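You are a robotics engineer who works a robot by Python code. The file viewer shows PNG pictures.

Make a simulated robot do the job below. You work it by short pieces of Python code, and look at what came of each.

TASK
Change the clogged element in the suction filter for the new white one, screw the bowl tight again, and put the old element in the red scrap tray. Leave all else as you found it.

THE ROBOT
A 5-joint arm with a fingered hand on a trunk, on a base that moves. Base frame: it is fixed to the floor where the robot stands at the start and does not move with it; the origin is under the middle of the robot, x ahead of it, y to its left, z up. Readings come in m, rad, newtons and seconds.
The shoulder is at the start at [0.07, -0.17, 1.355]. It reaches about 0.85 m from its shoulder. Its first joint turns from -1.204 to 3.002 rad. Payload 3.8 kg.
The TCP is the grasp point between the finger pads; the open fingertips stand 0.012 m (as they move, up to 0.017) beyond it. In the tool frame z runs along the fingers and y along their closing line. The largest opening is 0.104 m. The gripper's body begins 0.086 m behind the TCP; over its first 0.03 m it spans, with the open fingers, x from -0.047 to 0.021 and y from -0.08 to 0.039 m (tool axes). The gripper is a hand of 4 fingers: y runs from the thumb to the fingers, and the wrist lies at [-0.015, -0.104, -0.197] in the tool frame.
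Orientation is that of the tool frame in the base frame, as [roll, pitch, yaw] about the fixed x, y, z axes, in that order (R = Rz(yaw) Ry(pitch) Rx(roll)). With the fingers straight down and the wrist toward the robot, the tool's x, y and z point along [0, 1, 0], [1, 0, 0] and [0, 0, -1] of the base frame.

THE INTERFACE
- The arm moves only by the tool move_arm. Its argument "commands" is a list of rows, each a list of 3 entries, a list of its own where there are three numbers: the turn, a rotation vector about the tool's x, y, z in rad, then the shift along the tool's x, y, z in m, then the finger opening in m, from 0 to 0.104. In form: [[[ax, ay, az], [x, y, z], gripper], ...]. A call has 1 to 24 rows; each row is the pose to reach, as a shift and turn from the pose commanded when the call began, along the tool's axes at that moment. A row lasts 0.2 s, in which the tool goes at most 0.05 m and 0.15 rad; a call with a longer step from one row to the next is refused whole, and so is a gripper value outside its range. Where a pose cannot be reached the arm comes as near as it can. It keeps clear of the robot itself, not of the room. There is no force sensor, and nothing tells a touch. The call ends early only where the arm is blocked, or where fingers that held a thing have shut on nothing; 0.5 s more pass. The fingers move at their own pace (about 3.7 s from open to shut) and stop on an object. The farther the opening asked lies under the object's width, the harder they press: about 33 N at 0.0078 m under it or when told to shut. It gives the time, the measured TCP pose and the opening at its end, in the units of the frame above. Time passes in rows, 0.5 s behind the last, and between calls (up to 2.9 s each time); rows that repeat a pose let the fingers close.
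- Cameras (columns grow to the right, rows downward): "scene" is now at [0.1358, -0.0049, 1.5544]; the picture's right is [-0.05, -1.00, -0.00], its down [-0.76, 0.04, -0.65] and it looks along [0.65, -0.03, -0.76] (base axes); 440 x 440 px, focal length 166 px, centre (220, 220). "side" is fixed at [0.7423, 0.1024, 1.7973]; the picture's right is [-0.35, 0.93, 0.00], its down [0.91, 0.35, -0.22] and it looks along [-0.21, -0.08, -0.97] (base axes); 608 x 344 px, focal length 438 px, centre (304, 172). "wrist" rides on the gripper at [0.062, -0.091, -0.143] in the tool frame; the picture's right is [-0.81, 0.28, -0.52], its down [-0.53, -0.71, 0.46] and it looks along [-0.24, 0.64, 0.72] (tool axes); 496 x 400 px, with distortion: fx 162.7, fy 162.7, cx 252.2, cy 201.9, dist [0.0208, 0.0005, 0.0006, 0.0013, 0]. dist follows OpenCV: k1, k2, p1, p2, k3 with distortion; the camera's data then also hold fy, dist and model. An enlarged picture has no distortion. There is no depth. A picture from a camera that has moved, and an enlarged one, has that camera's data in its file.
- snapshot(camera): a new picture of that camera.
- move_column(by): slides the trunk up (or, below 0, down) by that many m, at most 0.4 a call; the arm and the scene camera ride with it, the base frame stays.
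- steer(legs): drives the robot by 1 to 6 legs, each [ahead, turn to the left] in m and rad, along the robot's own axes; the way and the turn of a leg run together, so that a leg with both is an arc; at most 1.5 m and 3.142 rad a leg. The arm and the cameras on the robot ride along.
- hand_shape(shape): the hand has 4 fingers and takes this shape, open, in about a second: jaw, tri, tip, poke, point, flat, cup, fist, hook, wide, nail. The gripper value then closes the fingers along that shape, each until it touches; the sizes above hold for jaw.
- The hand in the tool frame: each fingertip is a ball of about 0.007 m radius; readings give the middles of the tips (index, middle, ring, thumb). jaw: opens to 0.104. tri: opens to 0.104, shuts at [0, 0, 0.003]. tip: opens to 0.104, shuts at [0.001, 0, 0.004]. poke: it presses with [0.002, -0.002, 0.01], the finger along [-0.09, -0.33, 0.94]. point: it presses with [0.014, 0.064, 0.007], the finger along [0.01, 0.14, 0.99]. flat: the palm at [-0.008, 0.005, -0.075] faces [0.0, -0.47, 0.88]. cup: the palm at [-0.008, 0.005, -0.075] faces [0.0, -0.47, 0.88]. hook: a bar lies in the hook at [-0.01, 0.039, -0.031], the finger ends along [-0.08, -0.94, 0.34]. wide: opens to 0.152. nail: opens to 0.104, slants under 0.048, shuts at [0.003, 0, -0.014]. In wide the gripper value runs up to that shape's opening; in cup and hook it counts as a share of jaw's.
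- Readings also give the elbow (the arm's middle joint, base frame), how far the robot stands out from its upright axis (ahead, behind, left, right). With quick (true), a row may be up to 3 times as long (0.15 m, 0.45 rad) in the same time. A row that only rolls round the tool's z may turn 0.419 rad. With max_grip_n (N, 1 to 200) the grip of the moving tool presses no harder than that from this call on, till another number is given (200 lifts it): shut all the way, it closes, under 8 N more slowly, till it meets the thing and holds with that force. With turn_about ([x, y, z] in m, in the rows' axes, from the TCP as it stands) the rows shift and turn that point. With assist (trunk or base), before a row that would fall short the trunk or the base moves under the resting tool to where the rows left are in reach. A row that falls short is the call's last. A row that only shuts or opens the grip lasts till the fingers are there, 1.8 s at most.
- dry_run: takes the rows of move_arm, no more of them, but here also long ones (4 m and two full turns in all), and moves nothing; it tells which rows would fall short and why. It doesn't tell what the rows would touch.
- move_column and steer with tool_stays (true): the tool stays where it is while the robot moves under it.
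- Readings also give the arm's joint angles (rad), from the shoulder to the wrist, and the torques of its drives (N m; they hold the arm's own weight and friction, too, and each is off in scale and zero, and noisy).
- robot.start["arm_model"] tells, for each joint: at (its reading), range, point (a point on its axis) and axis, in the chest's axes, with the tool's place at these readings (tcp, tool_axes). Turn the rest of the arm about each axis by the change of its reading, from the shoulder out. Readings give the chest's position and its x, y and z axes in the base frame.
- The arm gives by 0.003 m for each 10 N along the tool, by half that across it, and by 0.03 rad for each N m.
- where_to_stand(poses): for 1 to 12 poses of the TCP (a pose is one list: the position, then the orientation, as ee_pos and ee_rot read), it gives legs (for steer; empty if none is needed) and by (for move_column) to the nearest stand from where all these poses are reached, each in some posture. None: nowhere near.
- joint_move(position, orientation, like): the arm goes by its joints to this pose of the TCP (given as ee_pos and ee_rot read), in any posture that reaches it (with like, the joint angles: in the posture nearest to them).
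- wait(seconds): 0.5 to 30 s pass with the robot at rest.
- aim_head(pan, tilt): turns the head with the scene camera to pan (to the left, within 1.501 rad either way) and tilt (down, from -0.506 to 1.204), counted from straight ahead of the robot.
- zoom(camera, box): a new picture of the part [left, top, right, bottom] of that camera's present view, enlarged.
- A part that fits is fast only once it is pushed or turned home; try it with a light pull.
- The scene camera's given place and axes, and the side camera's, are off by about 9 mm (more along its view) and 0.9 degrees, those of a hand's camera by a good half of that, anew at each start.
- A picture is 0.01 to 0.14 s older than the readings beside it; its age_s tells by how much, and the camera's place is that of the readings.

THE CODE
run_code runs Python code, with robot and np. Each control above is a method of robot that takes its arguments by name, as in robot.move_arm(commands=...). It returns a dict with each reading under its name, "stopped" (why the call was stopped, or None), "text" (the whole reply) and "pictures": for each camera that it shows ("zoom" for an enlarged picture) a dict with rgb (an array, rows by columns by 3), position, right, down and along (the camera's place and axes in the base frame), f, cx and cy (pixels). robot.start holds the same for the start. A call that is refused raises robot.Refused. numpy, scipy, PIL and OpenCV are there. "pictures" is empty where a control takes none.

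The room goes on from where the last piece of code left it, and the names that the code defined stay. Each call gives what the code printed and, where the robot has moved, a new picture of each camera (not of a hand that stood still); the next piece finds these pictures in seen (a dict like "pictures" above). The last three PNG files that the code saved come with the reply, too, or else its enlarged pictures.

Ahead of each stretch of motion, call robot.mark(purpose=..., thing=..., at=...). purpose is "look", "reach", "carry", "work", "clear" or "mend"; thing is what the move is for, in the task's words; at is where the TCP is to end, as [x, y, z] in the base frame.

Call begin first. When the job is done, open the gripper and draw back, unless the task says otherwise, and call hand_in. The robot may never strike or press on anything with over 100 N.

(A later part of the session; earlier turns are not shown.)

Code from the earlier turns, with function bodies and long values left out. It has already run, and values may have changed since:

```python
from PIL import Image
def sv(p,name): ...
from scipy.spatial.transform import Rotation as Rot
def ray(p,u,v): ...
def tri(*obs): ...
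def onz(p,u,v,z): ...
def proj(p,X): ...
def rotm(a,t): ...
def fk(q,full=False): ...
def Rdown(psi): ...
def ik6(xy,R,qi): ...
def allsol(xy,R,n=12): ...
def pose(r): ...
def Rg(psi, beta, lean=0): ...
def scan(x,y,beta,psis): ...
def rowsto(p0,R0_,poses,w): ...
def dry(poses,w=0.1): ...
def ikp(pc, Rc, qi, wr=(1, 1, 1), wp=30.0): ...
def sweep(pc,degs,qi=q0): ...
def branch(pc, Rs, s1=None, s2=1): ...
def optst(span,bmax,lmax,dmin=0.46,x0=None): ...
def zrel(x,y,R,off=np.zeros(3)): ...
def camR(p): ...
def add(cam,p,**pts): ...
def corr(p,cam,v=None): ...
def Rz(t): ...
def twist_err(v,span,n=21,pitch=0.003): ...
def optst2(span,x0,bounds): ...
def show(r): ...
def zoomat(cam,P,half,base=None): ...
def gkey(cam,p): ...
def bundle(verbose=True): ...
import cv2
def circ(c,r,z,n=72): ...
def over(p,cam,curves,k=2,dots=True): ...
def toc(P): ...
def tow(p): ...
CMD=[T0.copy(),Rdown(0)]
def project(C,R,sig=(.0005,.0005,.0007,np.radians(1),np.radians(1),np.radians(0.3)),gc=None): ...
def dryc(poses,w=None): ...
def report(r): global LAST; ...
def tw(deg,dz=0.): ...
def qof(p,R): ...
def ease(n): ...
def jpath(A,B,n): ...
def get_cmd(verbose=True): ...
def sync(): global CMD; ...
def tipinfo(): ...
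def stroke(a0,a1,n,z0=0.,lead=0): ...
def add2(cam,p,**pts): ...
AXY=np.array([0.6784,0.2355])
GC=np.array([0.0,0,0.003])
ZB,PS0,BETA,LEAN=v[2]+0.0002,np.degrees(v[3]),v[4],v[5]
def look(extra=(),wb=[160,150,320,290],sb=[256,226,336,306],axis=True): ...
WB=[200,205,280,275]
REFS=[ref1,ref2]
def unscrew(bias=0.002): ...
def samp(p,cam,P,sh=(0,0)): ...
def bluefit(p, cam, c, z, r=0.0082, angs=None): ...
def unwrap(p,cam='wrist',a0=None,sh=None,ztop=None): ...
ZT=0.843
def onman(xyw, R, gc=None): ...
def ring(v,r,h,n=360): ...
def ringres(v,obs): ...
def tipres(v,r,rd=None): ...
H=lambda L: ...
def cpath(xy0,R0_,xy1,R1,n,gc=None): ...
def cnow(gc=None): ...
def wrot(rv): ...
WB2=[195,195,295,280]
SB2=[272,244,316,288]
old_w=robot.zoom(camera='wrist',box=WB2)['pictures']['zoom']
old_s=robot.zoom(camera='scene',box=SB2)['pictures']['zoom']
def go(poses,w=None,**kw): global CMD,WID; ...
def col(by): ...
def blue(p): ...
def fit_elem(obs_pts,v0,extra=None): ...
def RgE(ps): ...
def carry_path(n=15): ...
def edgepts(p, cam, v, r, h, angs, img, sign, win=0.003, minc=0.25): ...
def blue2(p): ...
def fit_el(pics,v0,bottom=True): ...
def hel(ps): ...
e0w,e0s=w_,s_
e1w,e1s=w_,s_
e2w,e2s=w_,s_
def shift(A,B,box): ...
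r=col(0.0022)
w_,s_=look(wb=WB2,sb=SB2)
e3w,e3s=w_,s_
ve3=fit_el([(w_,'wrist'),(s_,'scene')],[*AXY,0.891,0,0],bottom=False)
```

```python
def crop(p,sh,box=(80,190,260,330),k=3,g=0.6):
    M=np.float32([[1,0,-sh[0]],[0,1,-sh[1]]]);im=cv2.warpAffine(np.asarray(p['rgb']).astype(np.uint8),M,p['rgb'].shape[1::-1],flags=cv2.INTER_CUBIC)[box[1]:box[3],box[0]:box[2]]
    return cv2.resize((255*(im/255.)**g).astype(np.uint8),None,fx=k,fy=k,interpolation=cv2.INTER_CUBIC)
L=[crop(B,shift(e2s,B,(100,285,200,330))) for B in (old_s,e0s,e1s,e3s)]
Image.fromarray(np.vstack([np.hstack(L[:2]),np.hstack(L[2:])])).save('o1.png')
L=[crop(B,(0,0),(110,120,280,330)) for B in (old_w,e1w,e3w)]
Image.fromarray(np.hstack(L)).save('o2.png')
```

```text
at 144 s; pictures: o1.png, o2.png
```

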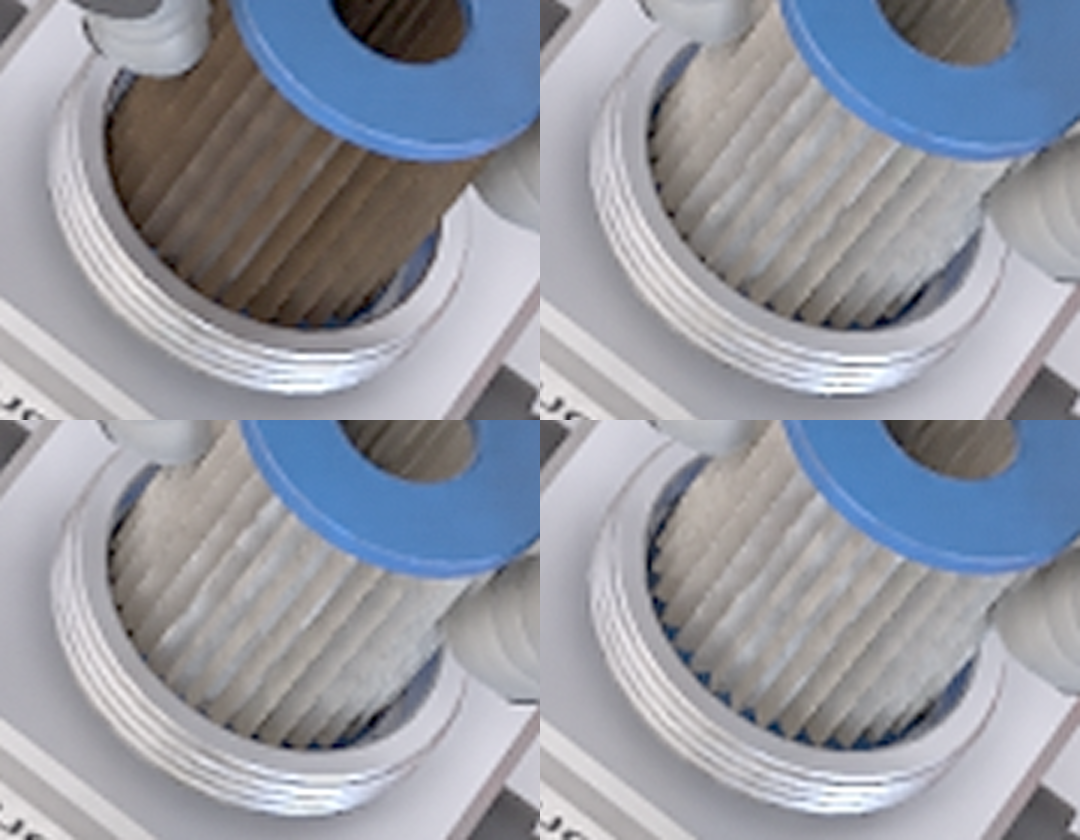

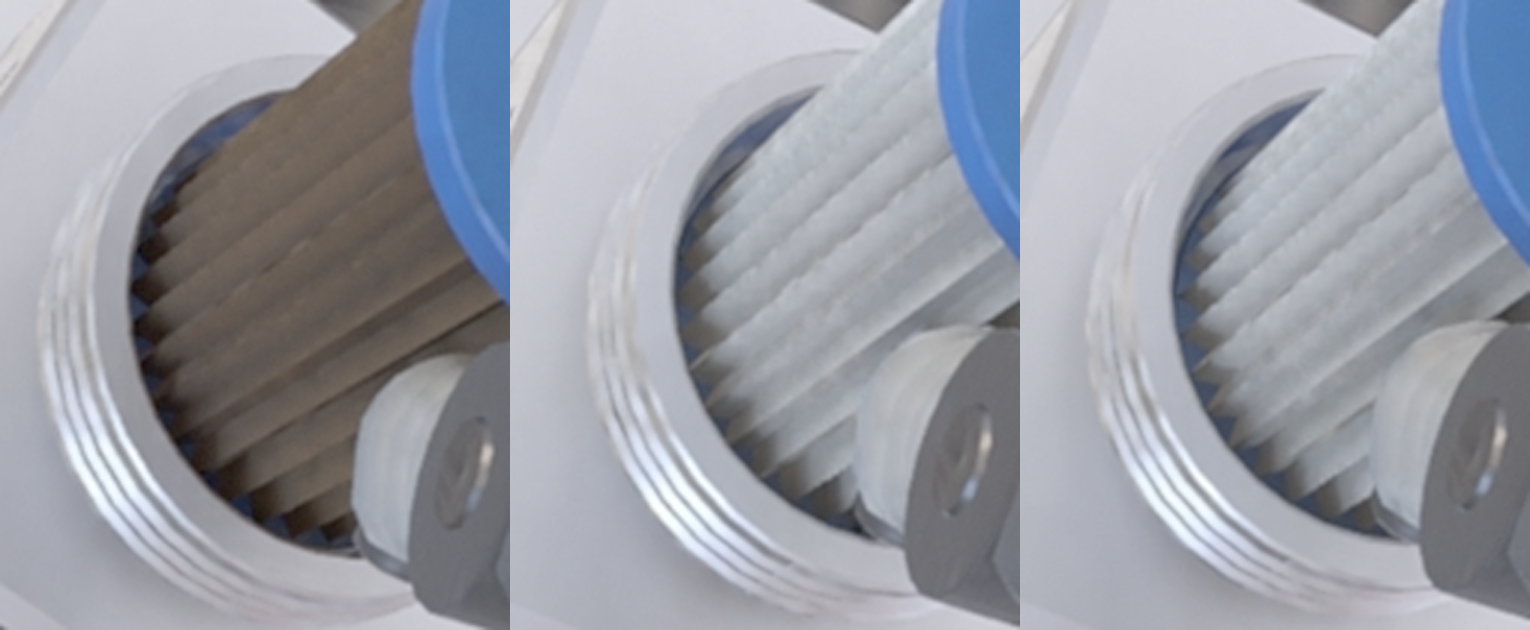

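```python
sync()
r=go([hel(ps) for ps in (47,54,60,56,50,44,39,36)],max_grip_n=28)
r=col(-0.005);r=col(-0.0055);print(r['fingertips'])
w_,s_=look(wb=WB2,sb=SB2);e4w,e4s=w_,s_
ve3=fit_el([(w_,'wrist'),(s_,'scene')],[*AXY,0.891,0,0],bottom=False);print('new top',ring(ve3,0,0.06,1).round(4))
L=[crop(B,shift(e1s,B,(100,275,200,320)),(80,180,260,320)) for B in (old_s,e1s,e4s)]
Image.fromarray(np.hstack(L)).save('o2.png');sync()
```

```text
cmd - mine mm [-0.2 -0.1  0.4] deg [ 0.  0. -0.] | meas - cmd [-0.1  0.6 -0.1] fit 0.001
stop None t 146.1 C [0.6768 0.2335 0.9338] w 0.0308 chest [0.2026, 0.1872, 1.3033] vs [0.2035 0.1868 1.3026]
  err mm [-0.8  0.2  0.6] deg [ 0.23 -0.14 -0.13] q [-0.878, 1.927, 2.124, -0.113, 1.473] tq [7.13, 8.26, -1.0, 0.2, -0.04]
stop None t 146.9 C [0.6767 0.2356 0.93  ] w 0.0315 chest [0.203, 0.1852, 1.2984] vs [0.2035 0.1868 1.2976]
  err mm [0.5 1.8 1.8] deg [ 0.3  -0.23 -0.08] q [-0.874, 1.934, 2.126, -0.113, 1.48] tq [4.78, 8.52, -1.18, -0.14, -0.06]
stop None t 147.6 C [0.6774 0.2359 0.9289] w 0.0314 chest [0.1995, 0.1854, 1.2925] vs [0.2035 0.1868 1.2921]
  err mm [1.3 1.6 6.2] deg [ 0.15 -0.41 -0.02] q [-0.867, 1.941, 2.126, -0.11, 1.487] tq [2.18, 7.84, -1.08, -0.34, -0.06]
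[[0.008, 0.0211, 0.0029], [-0.0099, 0.0208, 0.0022], [-0.0246, -0.0046, -0.0656], [0.0002, -0.0235, 0.0015]]
n [13, 15, 25, 15] med res 0.00017 [np.float64(8e-05), np.float64(-0.00048), np.float64(-0.00015), np.float64(3e-05)]
new top [[0.6788 0.2361 0.9493]]
cmd - mine mm [-0.3 -0.1 -0.3] deg [ 0.01 -0.01 -0.01] | meas - cmd [1.6 1.7 6.5] fit 0.0009
at 148 s; pictures: scene, wrist, side, o1.png, o2.png
```

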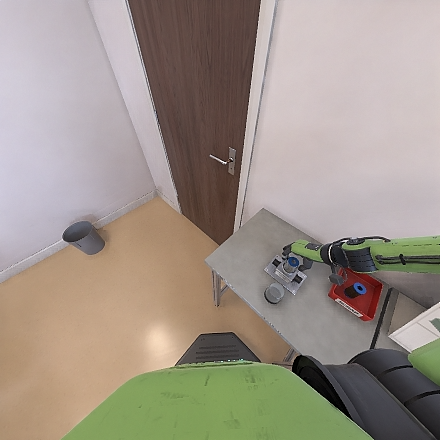

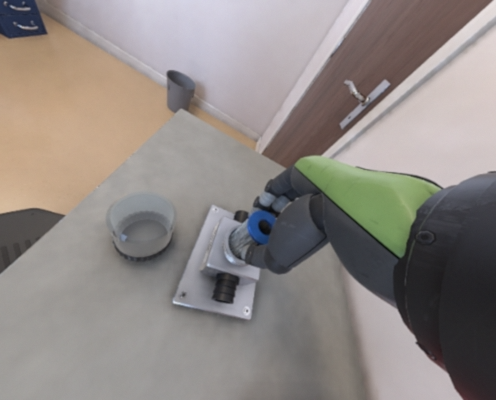

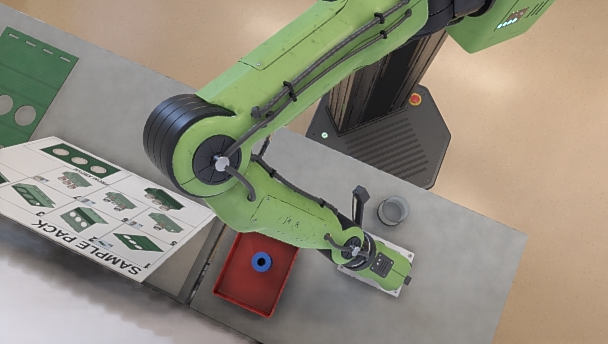

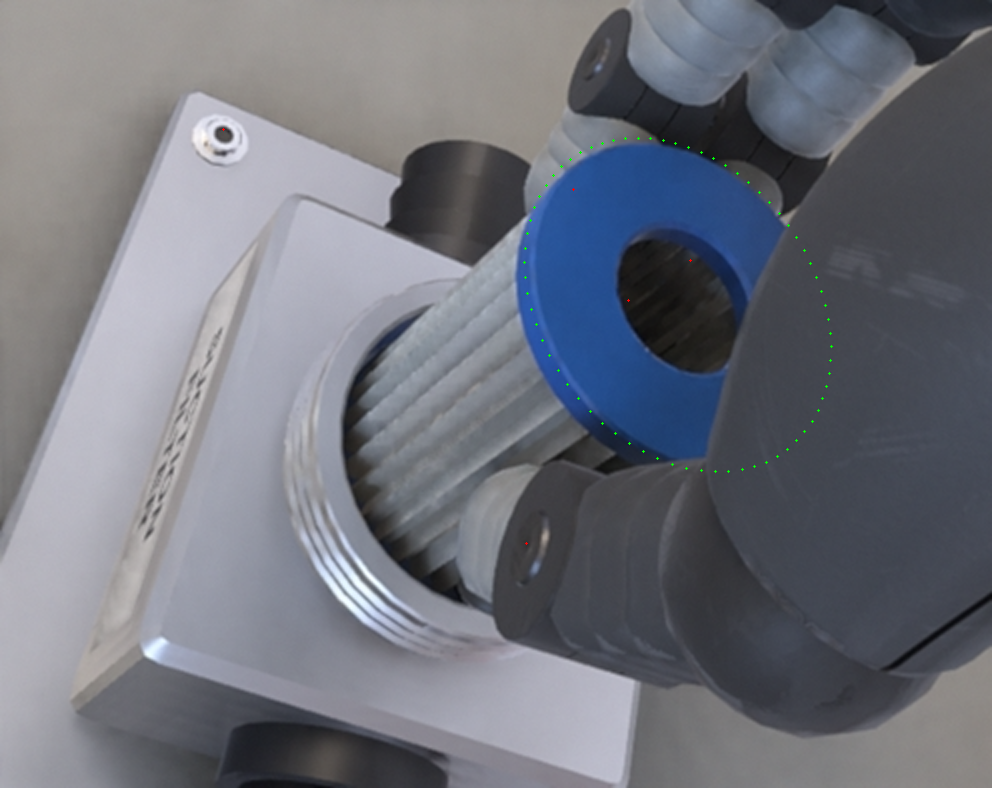

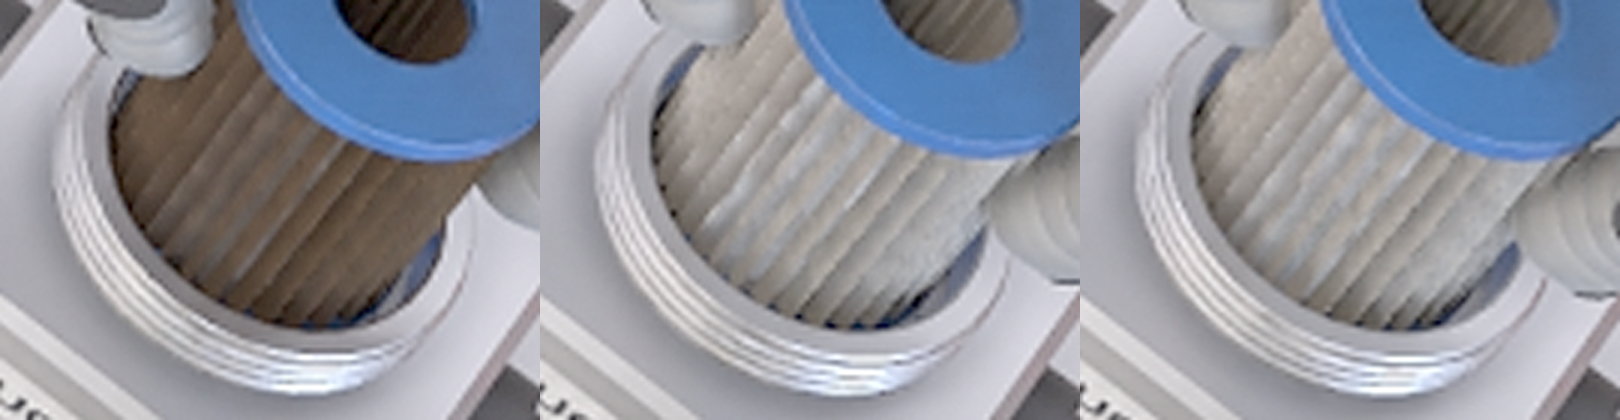

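```python
robot.mark(purpose='clear',thing='new white element',at=[*AXY.tolist(),0.97])
r=go([tuple(CMD)],0.07)
w_,s_=look(wb=WB2,sb=SB2);e5w,e5s=w_,s_
ve3=fit_el([(w_,'wrist'),(s_,'scene')],[*AXY,0.891,0,0],bottom=False);print('new top',ring(ve3,0,0.06,1).round(4))
b1=robot.zoom(camera='wrist',box=[85,175,205,275])['pictures']['zoom'];b2=robot.zoom(camera='scene',box=[255,275,295,315])['pictures']['zoom'];b3=robot.zoom(camera='side',box=[350,186,440,236])['pictures']['zoom']
PB=np.array([0.569,0.233])
cs=[circ(PB,0.029,ZT),circ(PB,0.029,ZT+0.018),circ(PB,0.027,ZT+0.065)]
Image.fromarray(over(b1,'wrist',cs)).save('o1.png');Image.fromarray(over(b2,'scene',cs)).save('o2.png');Image.fromarray(over(b3,'side',cs)).save('o3.png')
```

```text
stop None t 149.2 C [0.6779 0.2328 0.9218] w 0.0694 chest [0.2033, 0.1872, 1.2928] vs [0.2035 0.1868 1.2921]
  err mm [-0.2 -0.9 -0.6] deg [ 0.15 -0.03 -0.17] q [-0.878, 1.927, 2.122, -0.112, 1.473] tq [7.64, 8.96, -0.7, 0.1, 0.01]
n [8, 5, 18, 15] med res 0.00011 [np.float64(0.00026), np.float64(-8e-05), np.float64(-0.0001), np.float64(-7e-05)]
new top [[0.6785 0.2352 0.9506]]
at 149 s; pictures: scene, wrist, side, o1.png, o2.png, o3.png
```

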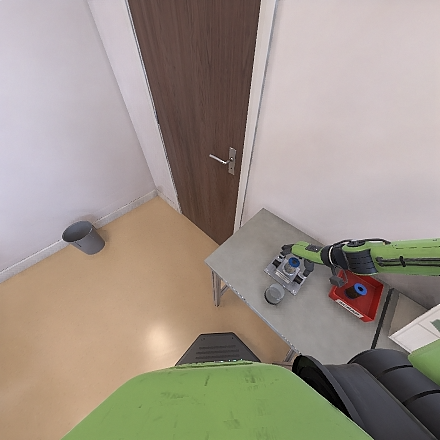

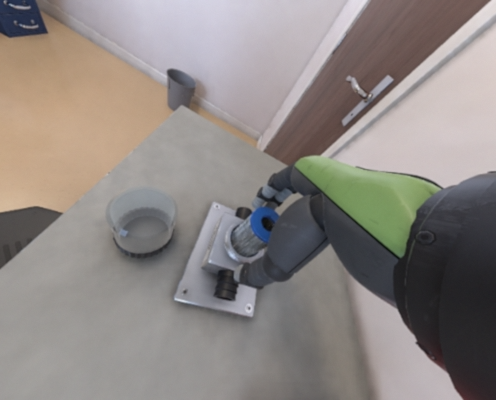

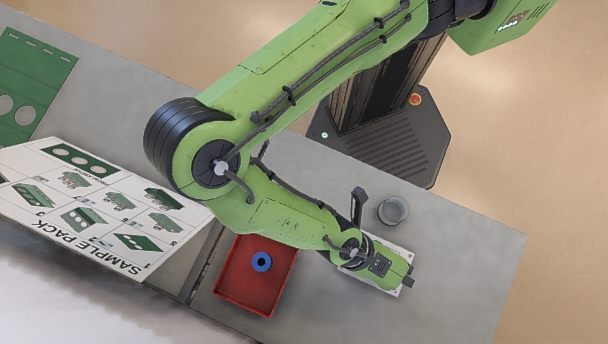

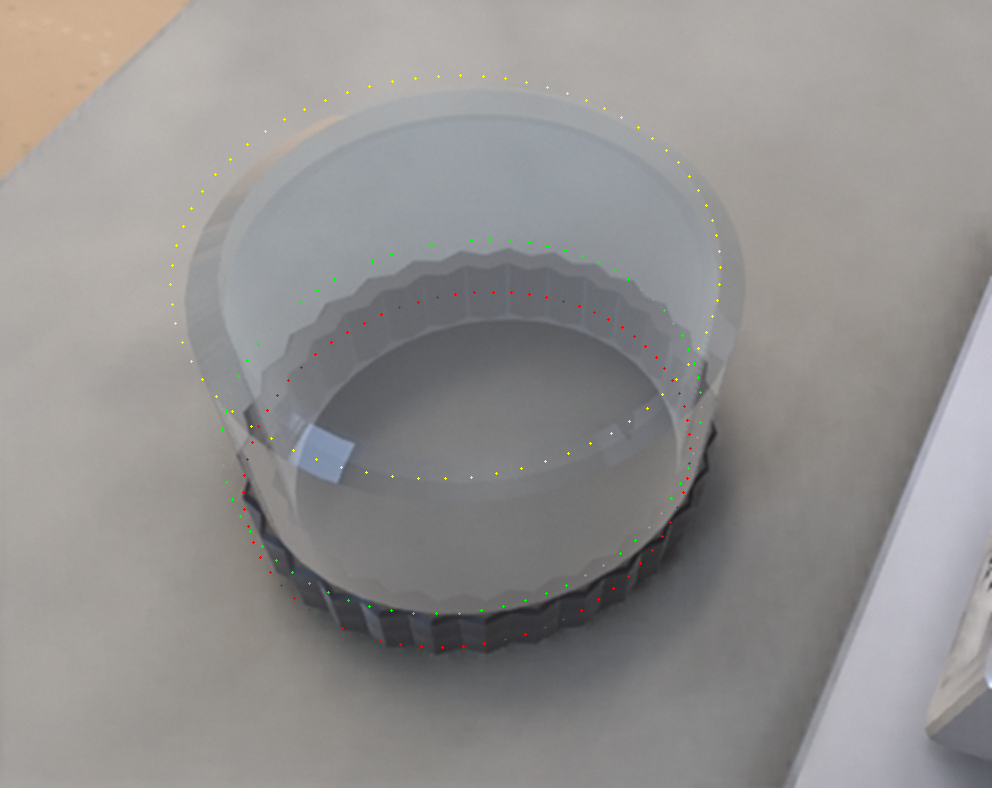

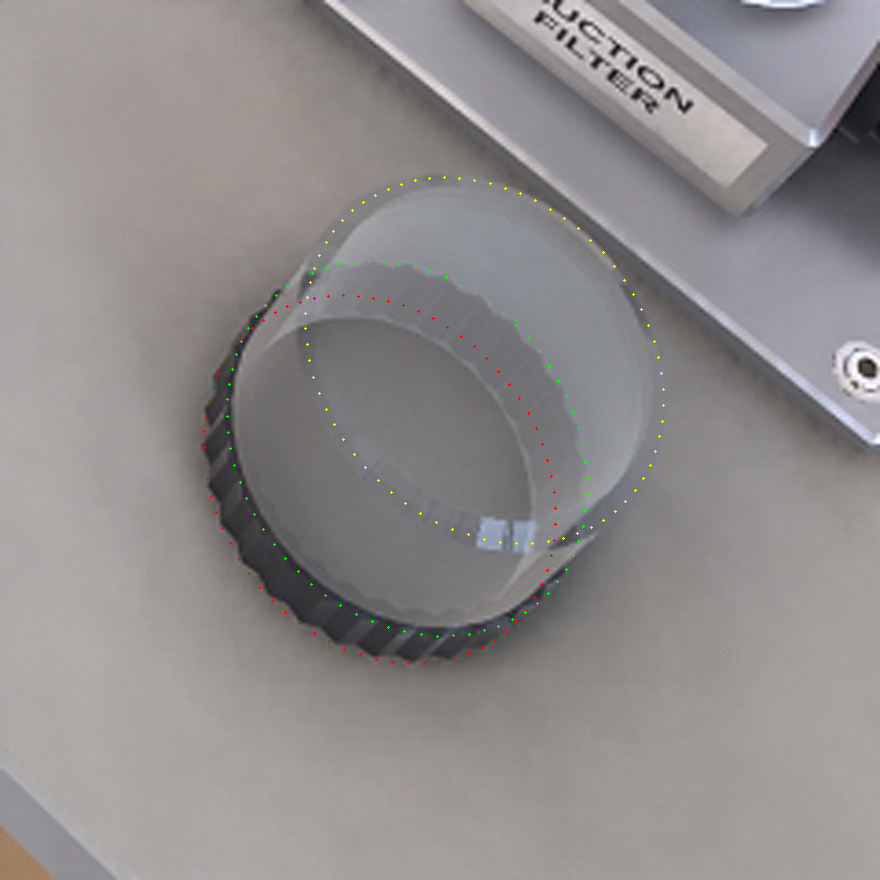

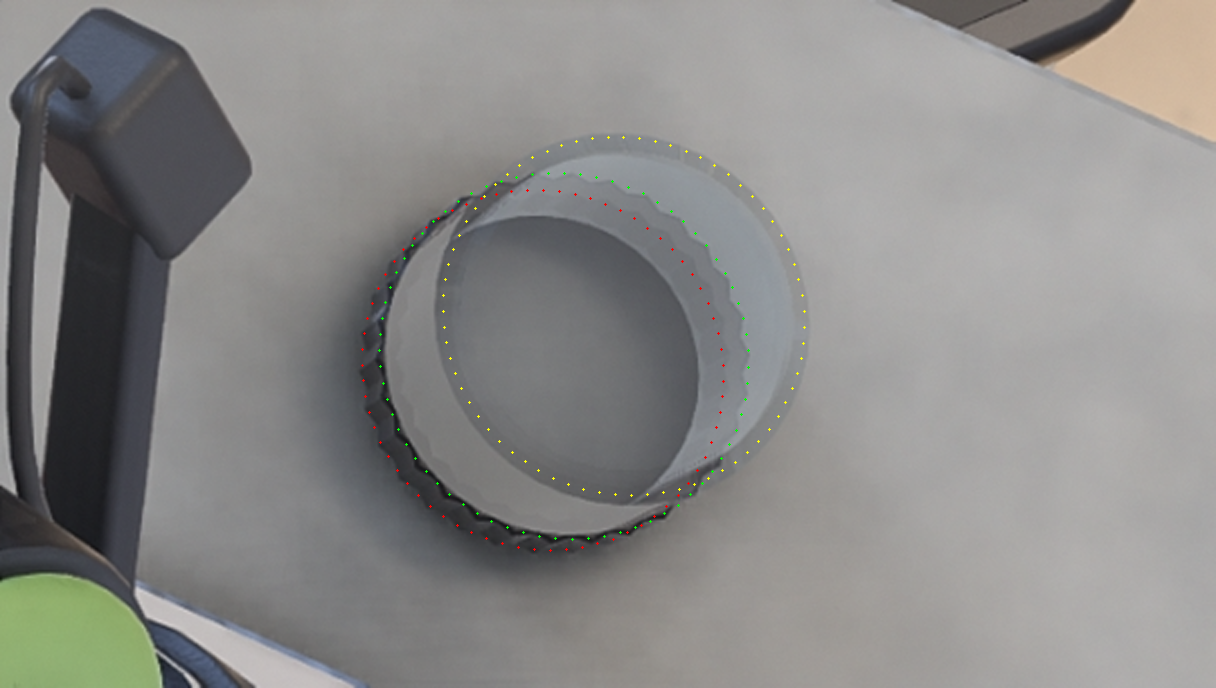

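```python
PB=np.array([0.5695,0.2328]);sync()
up=[onman(AXY,Rg(np.radians(ps),np.radians(-3.5*k/8),np.radians(4+1.5*k/8))) for k,ps in zip(range(1,9),np.linspace(36,98,9)[1:])]
Rb=Rg(np.radians(103),BETA,LEAN);Ra=up[-1][1];rv=Rot.from_matrix(Rb@Ra.T).as_rotvec()
ov=[onman(AXY*(1-s)+PB*s+[0,0.008*np.sin(np.pi*s)],Rot.from_rotvec(rv*s**2).as_matrix()@Ra) for s in ease(10)]
tp0=np.array([[0.008,0.05,0.004],[-0.009,0.05,0.004],[0,-0.051,0.003]])
for p,R in up+ov:
    tp=np.array([tow(p+R@x) for x in tp0]);print(tow(p+R@GC).round(4),'tip z',tp[:,2].round(3),'d elem',np.hypot(*(tp[:,:2]-AXY).T).round(3),'d bowl',np.hypot(*(tp[:,:2]-PB).T).round(3),qof(p,R).round(2)[:2])
print(dryc(up+ov))
```

```text
cmd - mine mm [-0.1 -0.2  0.1] deg [ 0.01 -0.01  0.  ] | meas - cmd [-0.1 -0.8 -0.7] fit 0.0012
[0.6784 0.2355 0.9273] tip z [0.927 0.926 0.927] d elem [0.051 0.051 0.051] d bowl [0.117 0.132 0.116] [-0.88  1.98]
[0.6784 0.2355 0.9322] tip z [0.933 0.931 0.931] d elem [0.051 0.051 0.051] d bowl [0.11  0.126 0.122] [-0.88  2.01]
[0.6784 0.2355 0.9392] tip z [0.94  0.939 0.938] d elem [0.051 0.051 0.051] d bowl [0.104 0.12  0.128] [-0.88  2.05]
[0.6784 0.2355 0.9478] tip z [0.949 0.948 0.946] d elem [0.051 0.051 0.051] d bowl [0.097 0.114 0.134] [-0.88  2.1 ]
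[0.6784 0.2355 0.9578] tip z [0.959 0.958 0.956] d elem [0.051 0.051 0.051] d bowl [0.09  0.107 0.139] [-0.88  2.15]
[0.6784 0.2355 0.9684] tip z [0.97  0.969 0.966] d elem [0.051 0.051 0.051] d bowl [0.083 0.1   0.143] [-0.88  2.21]
[0.6784 0.2355 0.9789] tip z [0.981 0.98  0.976] d elem [0.051 0.051 0.051] d bowl [0.077 0.093 0.148] [-0.89  2.27]
[0.6784 0.2355 0.9879] tip z [0.991 0.989 0.985] d elem [0.051 0.051 0.051] d bowl [0.071 0.087 0.151] [-0.9   2.33]
[0.6714 0.2369 0.986 ] tip z [0.989 0.987 0.983] d elem [0.057 0.057 0.045] d bowl [0.066 0.081 0.144] [-0.9   2.33]
[0.6618 0.2388 0.9828] tip z [0.985 0.984 0.98 ] d elem [0.067 0.065 0.037] d bowl [0.058 0.074 0.134] [-0.9   2.33]
[0.6503 0.2406 0.9777] tip z [0.98  0.978 0.975] d elem [0.078 0.075 0.029] d bowl [0.05  0.067 0.123] [-0.9   2.33]
[0.6375 0.2419 0.9704] tip z [0.972 0.971 0.969] d elem [0.091 0.087 0.026] d bowl [0.042 0.059 0.11 ] [-0.91  2.34]
[0.6239 0.2421 0.9613] tip z [0.962 0.961 0.96 ] d elem [0.104 0.099 0.029] d bowl [0.036 0.052 0.097] [-0.92  2.34]
[0.6104 0.2412 0.9513] tip z [0.95  0.95  0.952] d elem [0.116 0.111 0.038] d bowl [0.033 0.047 0.084] [-0.93  2.34]
[0.5976 0.2393 0.9419] tip z [0.939 0.939 0.944] d elem [0.128 0.122 0.048] d bowl [0.034 0.044 0.073] [-0.95  2.34]
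[0.5861 0.2369 0.9345] tip z [0.93  0.931 0.938] d elem [0.139 0.133 0.059] d bowl [0.039 0.045 0.063] [-0.97  2.34]
[0.5765 0.2346 0.9299] tip z [0.924 0.925 0.934] d elem [0.148 0.142 0.068] d bowl [0.045 0.047 0.056] [-0.98  2.33]
[0.5695 0.2328 0.9277] tip z [0.92  0.922 0.933] d elem [0.155 0.148 0.075] d bowl [0.05  0.05  0.051] [-0.99  2.33]
every row is in reach
at 149 s; pictures: scene, wrist, side
```

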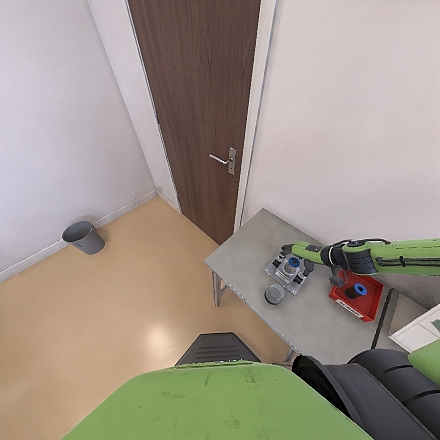

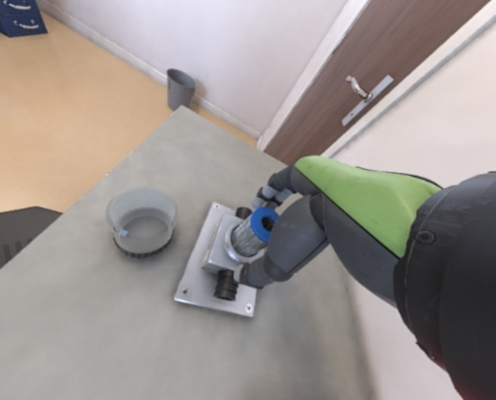

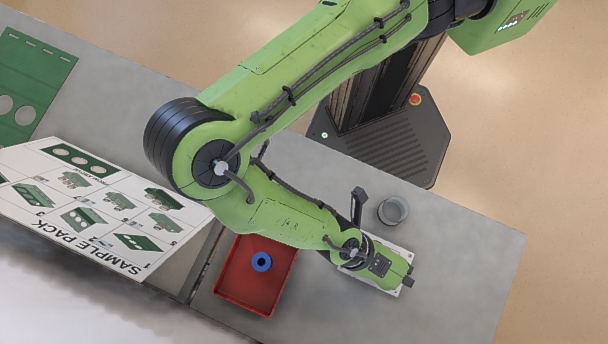

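```python
robot.mark(purpose='reach',thing='bowl',at=[*PB.tolist(),0.888])
ov=[onman(AXY*(1-s)+PB*s+[0,0.008*np.sin(np.pi*s)],Rot.from_rotvec(rv*s**3.5).as_matrix()@Ra) for s in ease(11)]
cl=[]
for p,R in ov:
    t_=tow(p+R@tp0[2]);cl.append(np.hypot(max(0,np.hypot(*(t_[:2]-AXY))-0.019),max(0,t_[2]-0.951))-0.008)
print(np.round(cl,3));t=dryc(up+ov);print(t)
if min(cl)>0.009 and t.startswith('every'):
    r=go(up+ov,0.088);print(r['fingertips'])
    w_,s_=look(extra=[circ(PB,0.029,ZT),circ(PB,0.0275,ZT+0.065)],wb=[160,170,340,330],sb=[250,240,320,310])
```

```text
[0.034 0.028 0.023 0.019 0.014 0.012 0.016 0.025 0.034 0.042 0.048]
every row is in reach
stop None t 153.4 C [0.5709 0.2337 0.9289] w 0.088 chest [0.2032, 0.1871, 1.293] vs [0.2035 0.1868 1.2921]
  err mm [ 1.6 -0.3  1.3] deg [-0.11 -0.16 -0.22] q [-0.99, 2.332, 2.3, 0.059, 0.675] tq [9.15, 5.09, -0.49, 0.44, -0.03]
[[0.0099, 0.0505, 0.003], [-0.0095, 0.0508, 0.0041], [-0.0244, -0.0069, -0.0558], [0.0001, -0.0522, 0.0029]]
at 153 s; pictures: scene, wrist, side, o1.png, o2.png
```

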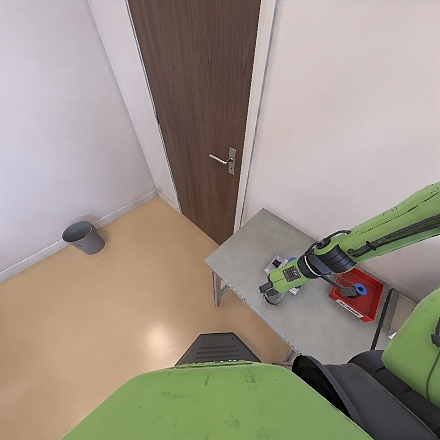

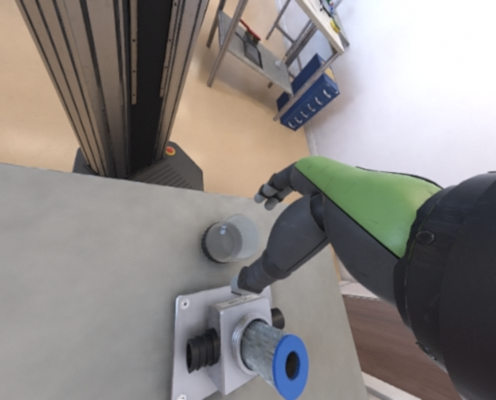

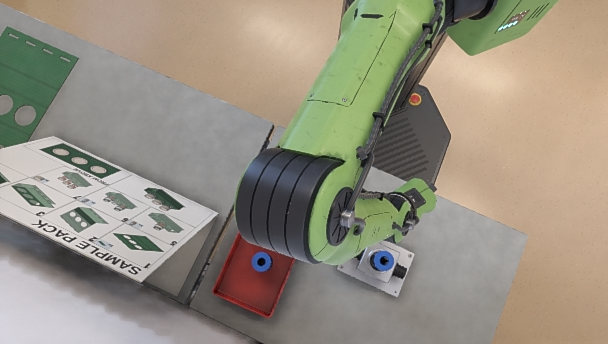

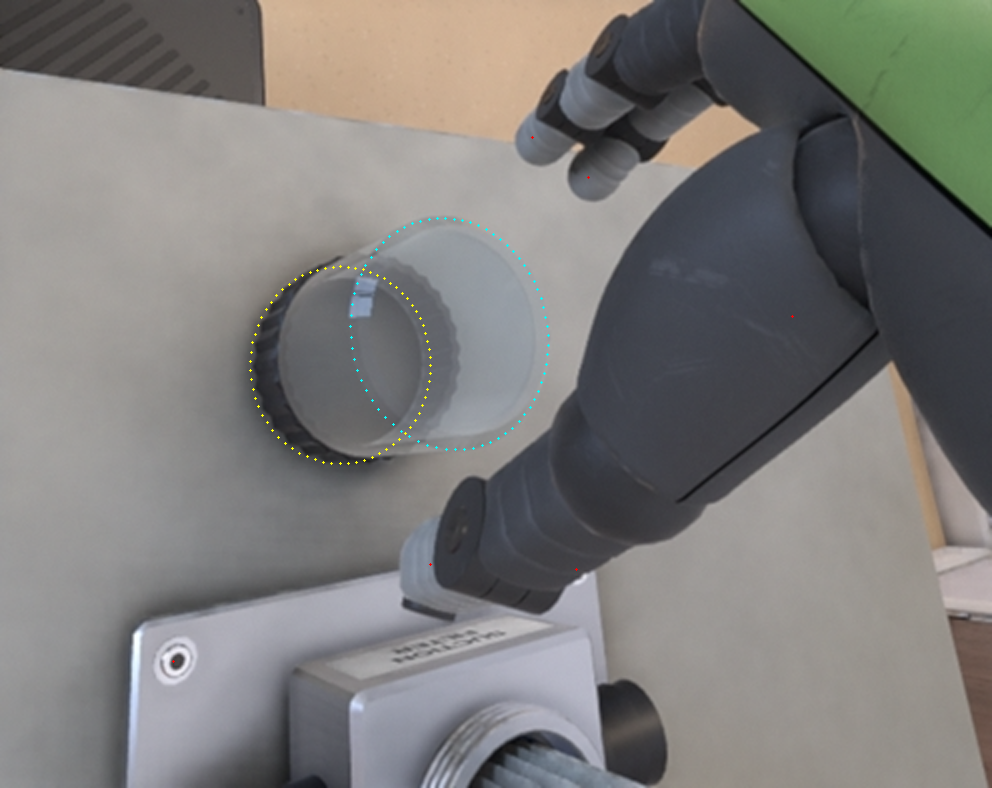

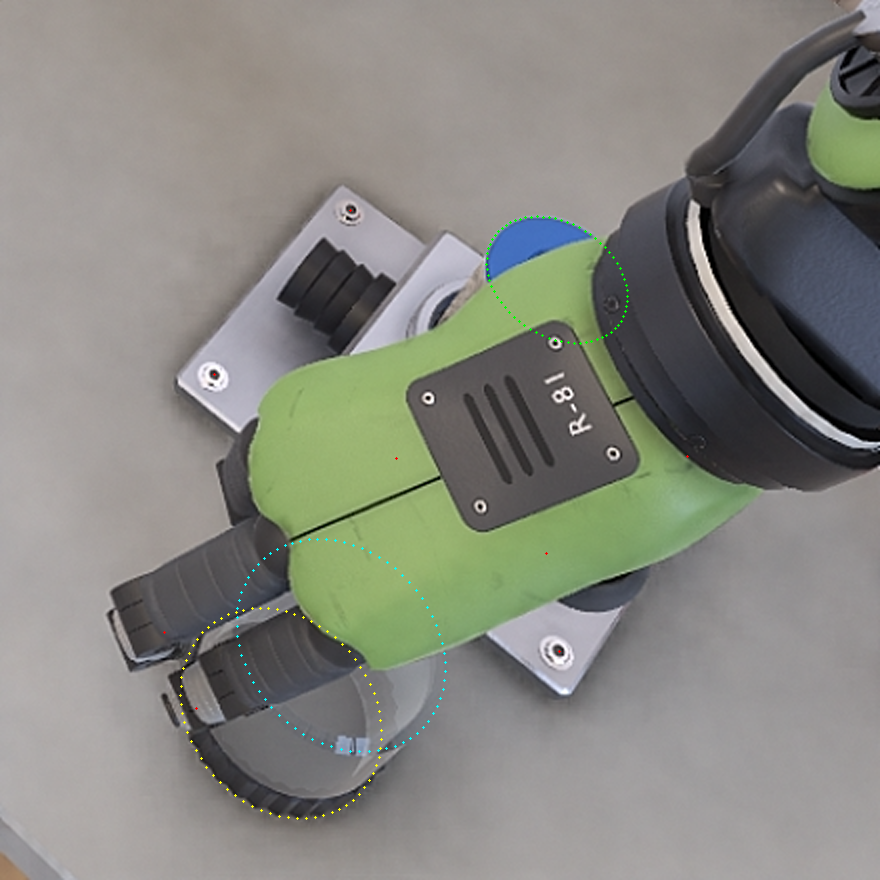

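```python
r=col(-0.022);r=col(-0.0225);sync()
bo=robot.zoom(camera='wrist',box=WB)['pictures']['zoom']
A_=onman(PB+[-0.0005,-0.0004],Rb)
r=go([A_]*3,[0.075,0.058,0.035],max_grip_n=18);print(r['fingertips']);RB=r
bs=robot.zoom(camera='wrist',box=WB)['pictures']['zoom']
Image.fromarray(np.hstack([bo['rgb'],bs['rgb'],REFS[-1]['rgb']]).astype(np.uint8)).save('o3.png')
```

```text
stop None t 154.3 C [0.5698 0.2327 0.9064] w 0.088 chest [0.2028, 0.1857, 1.2695] vs [0.2035 0.1868 1.2701]
  err mm [ 0.1 -0.3  0.8] deg [-0.02 -0.02 -0.21] q [-0.99, 2.334, 2.299, 0.063, 0.675] tq [9.14, 5.15, -0.54, 0.4, -0.05]
stop None t 155.3 C [0.5709 0.2342 0.884 ] w 0.088 chest [0.2026, 0.187, 1.2475] vs [0.2035 0.1868 1.2476]
  err mm [1.9 0.1 0.9] deg [ 0.01 -0.14 -0.21] q [-0.99, 2.334, 2.299, 0.063, 0.675] tq [9.12, 5.15, -0.44, 0.26, -0.05]
cmd - mine mm [ 1.2 -0.2  0.2] deg [-0.02  0.04  0.02] | meas - cmd [0.7 0.2 0.7] fit 0.0011
stop None t 157.9 C [0.568  0.2326 0.8819] w 0.048 chest [0.2029, 0.1869, 1.2476] vs [0.2035 0.1868 1.2476]
  err mm [-0.7  0.8 -0.8] deg [ 0.04 -0.01 -0.2 ] q [-0.995, 2.328, 2.304, 0.056, 0.672] tq [9.77, 5.74, -0.24, 0.3, -0.02]
[[0.0095, 0.0334, 0.0037], [-0.0093, 0.0326, 0.0032], [-0.0247, -0.0062, -0.0649], [0.0003, -0.0317, 0.0033]]
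at 158 s; pictures: scene, wrist, side, o3.png
```

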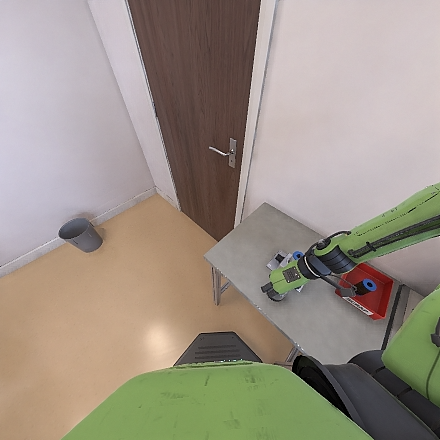

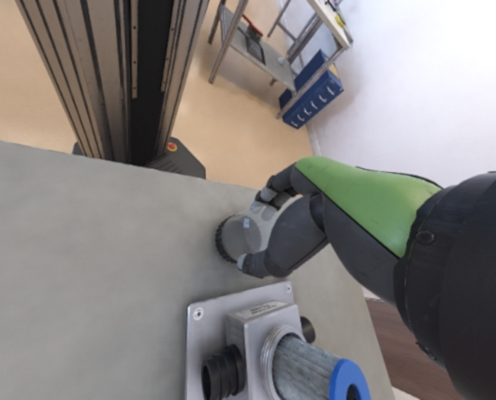

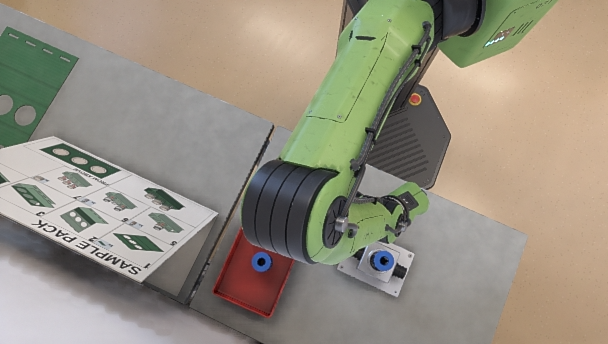

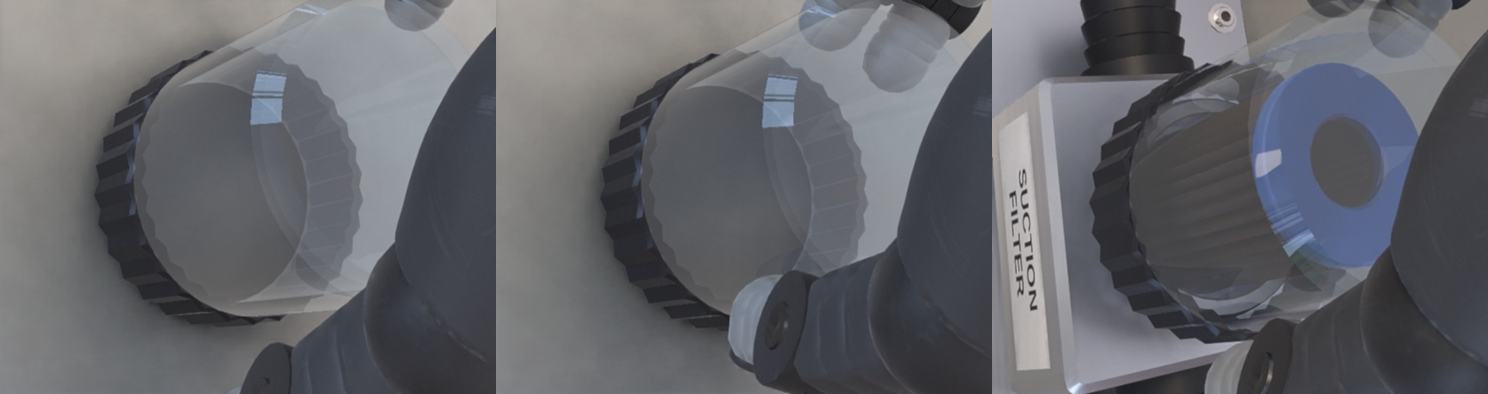

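```python
robot.mark(purpose='carry',thing='bowl',at=[*AXY.tolist(),0.942])
r=col(0.121);sync();print(r['fingertips'])
bu=robot.zoom(camera='wrist',box=WB)['pictures']['zoom']
sh=shift(bs,bu,(100,100,160,300));print('in-hand shift',sh);assert np.abs(sh).max()<8
GB=np.array([0,0.0012,0.003])
path=cpath(cnow(GB)[:2],CMD[1],AXY,Rg(np.radians(PS0+109),BETA,LEAN),9,GB)
zb=[tow(p+R@GB)[2]-0.0395 for p,R in path];print(np.round(zb,4))
t=dryc(path);print(t)
if t.startswith('every') and min(zb)>0.957:
    r=go(path);print(r['fingertips'])
    w_,s_=look(extra=[circ(AXY,0.029,zb[-1]),circ(AXY,0.029,zb[-1]+0.018),circ(AXY,0.0277,zb[-1]+0.065)],wb=[185,190,295,285],sb=[268,240,316,288])
```

```text
stop None t 159.9 C [0.5699 0.2324 1.004 ] w 0.048 chest [0.2033, 0.1877, 1.3687] vs [0.2035 0.1868 1.3686]
  err mm [ 0.6 -0.6  0.3] deg [ 0.04 -0.01 -0.2 ] q [-0.995, 2.33, 2.304, 0.056, 0.672] tq [10.16, 6.1, 0.14, 0.43, 0.05]
cmd - mine mm [-0.1  1.1 -0.7] deg [ 0.01  0.03 -0.01] | meas - cmd [ 0.7 -1.7  1. ] fit 0.001
[[0.0095, 0.0334, 0.0037], [-0.0093, 0.0326, 0.0032], [-0.0254, -0.0056, -0.0651], [0.0003, -0.0317, 0.0033]]
in-hand shift [ 2.58 -2.28]
[0.963  0.9601 0.9574 0.9555 0.9545 0.9545 0.9552 0.9563 0.9573]
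every row is in reach
at 160 s; pictures: scene, wrist, side, 418_zoom.png
```

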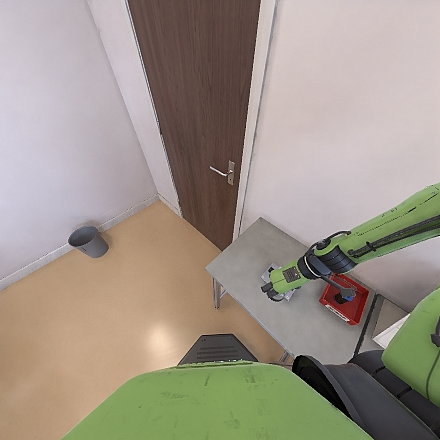

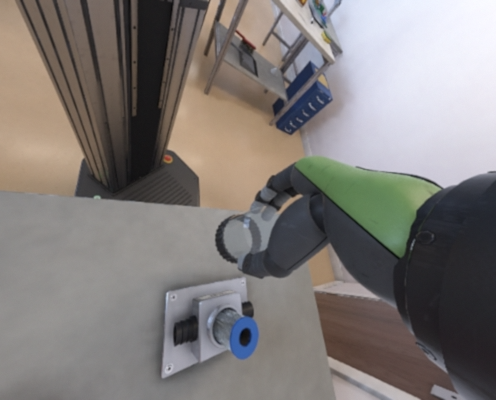

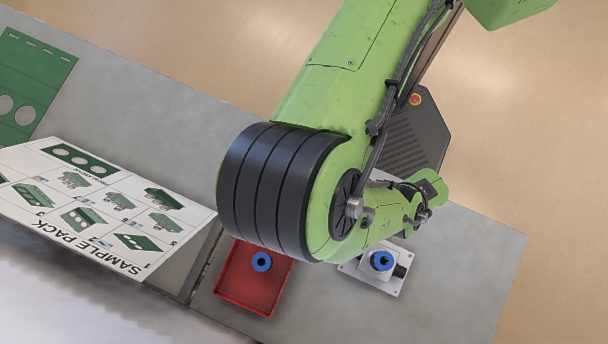

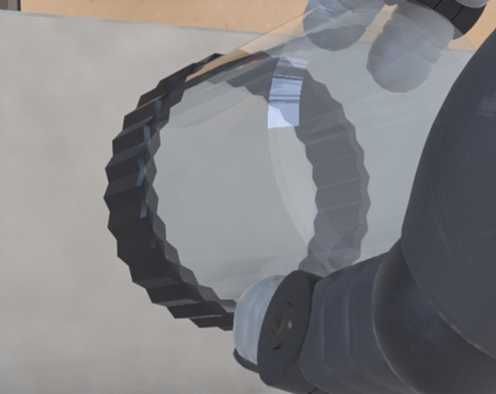

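```python
c0=cnow(GB)[:2];R1=Rg(np.radians(PS0+109),BETA,LEAN);rv=Rot.from_matrix(R1@CMD[1].T).as_rotvec()
path=[onman(c0*(1-s)+AXY*s+[0,0.005*np.sin(np.pi*s)],Rot.from_rotvec(rv*s).as_matrix()@CMD[1],GB) for s in ease(9)]
zb=[tow(p+R@GB)[2]-0.0395 for p,R in path];print(np.round(zb,4))
t=dryc(path);print(t)
if t.startswith('every') and min(zb)>0.957:
    r=go(path);print(r['fingertips'])
    w_,s_=look(extra=[circ(AXY,0.029,zb[-1]),circ(AXY,0.029,zb[-1]+0.018),circ(AXY,0.0277,zb[-1]+0.065)],wb=[185,190,295,285],sb=[268,240,316,288])
```

```text
[0.9647 0.964  0.9634 0.9627 0.9616 0.9603 0.9589 0.9579 0.9573]
every row is in reach
stop None t 162.1 C [0.6792 0.2355 0.9971] w 0.048 chest [0.2033, 0.188, 1.3696] vs [0.2035 0.1868 1.3686]
  err mm [0.1 0.5 0.2] deg [-0.15  0.35  0.08] q [-1.054, 2.424, 1.84, 0.571, 0.492] tq [11.72, 5.4, -2.07, 0.36, 0.01]
[[0.0095, 0.0334, 0.0037], [-0.0093, 0.0326, 0.0032], [-0.0254, -0.0056, -0.0651], [0.0003, -0.0317, 0.0033]]
at 162 s; pictures: scene, wrist, side, o1.png, o2.png
```

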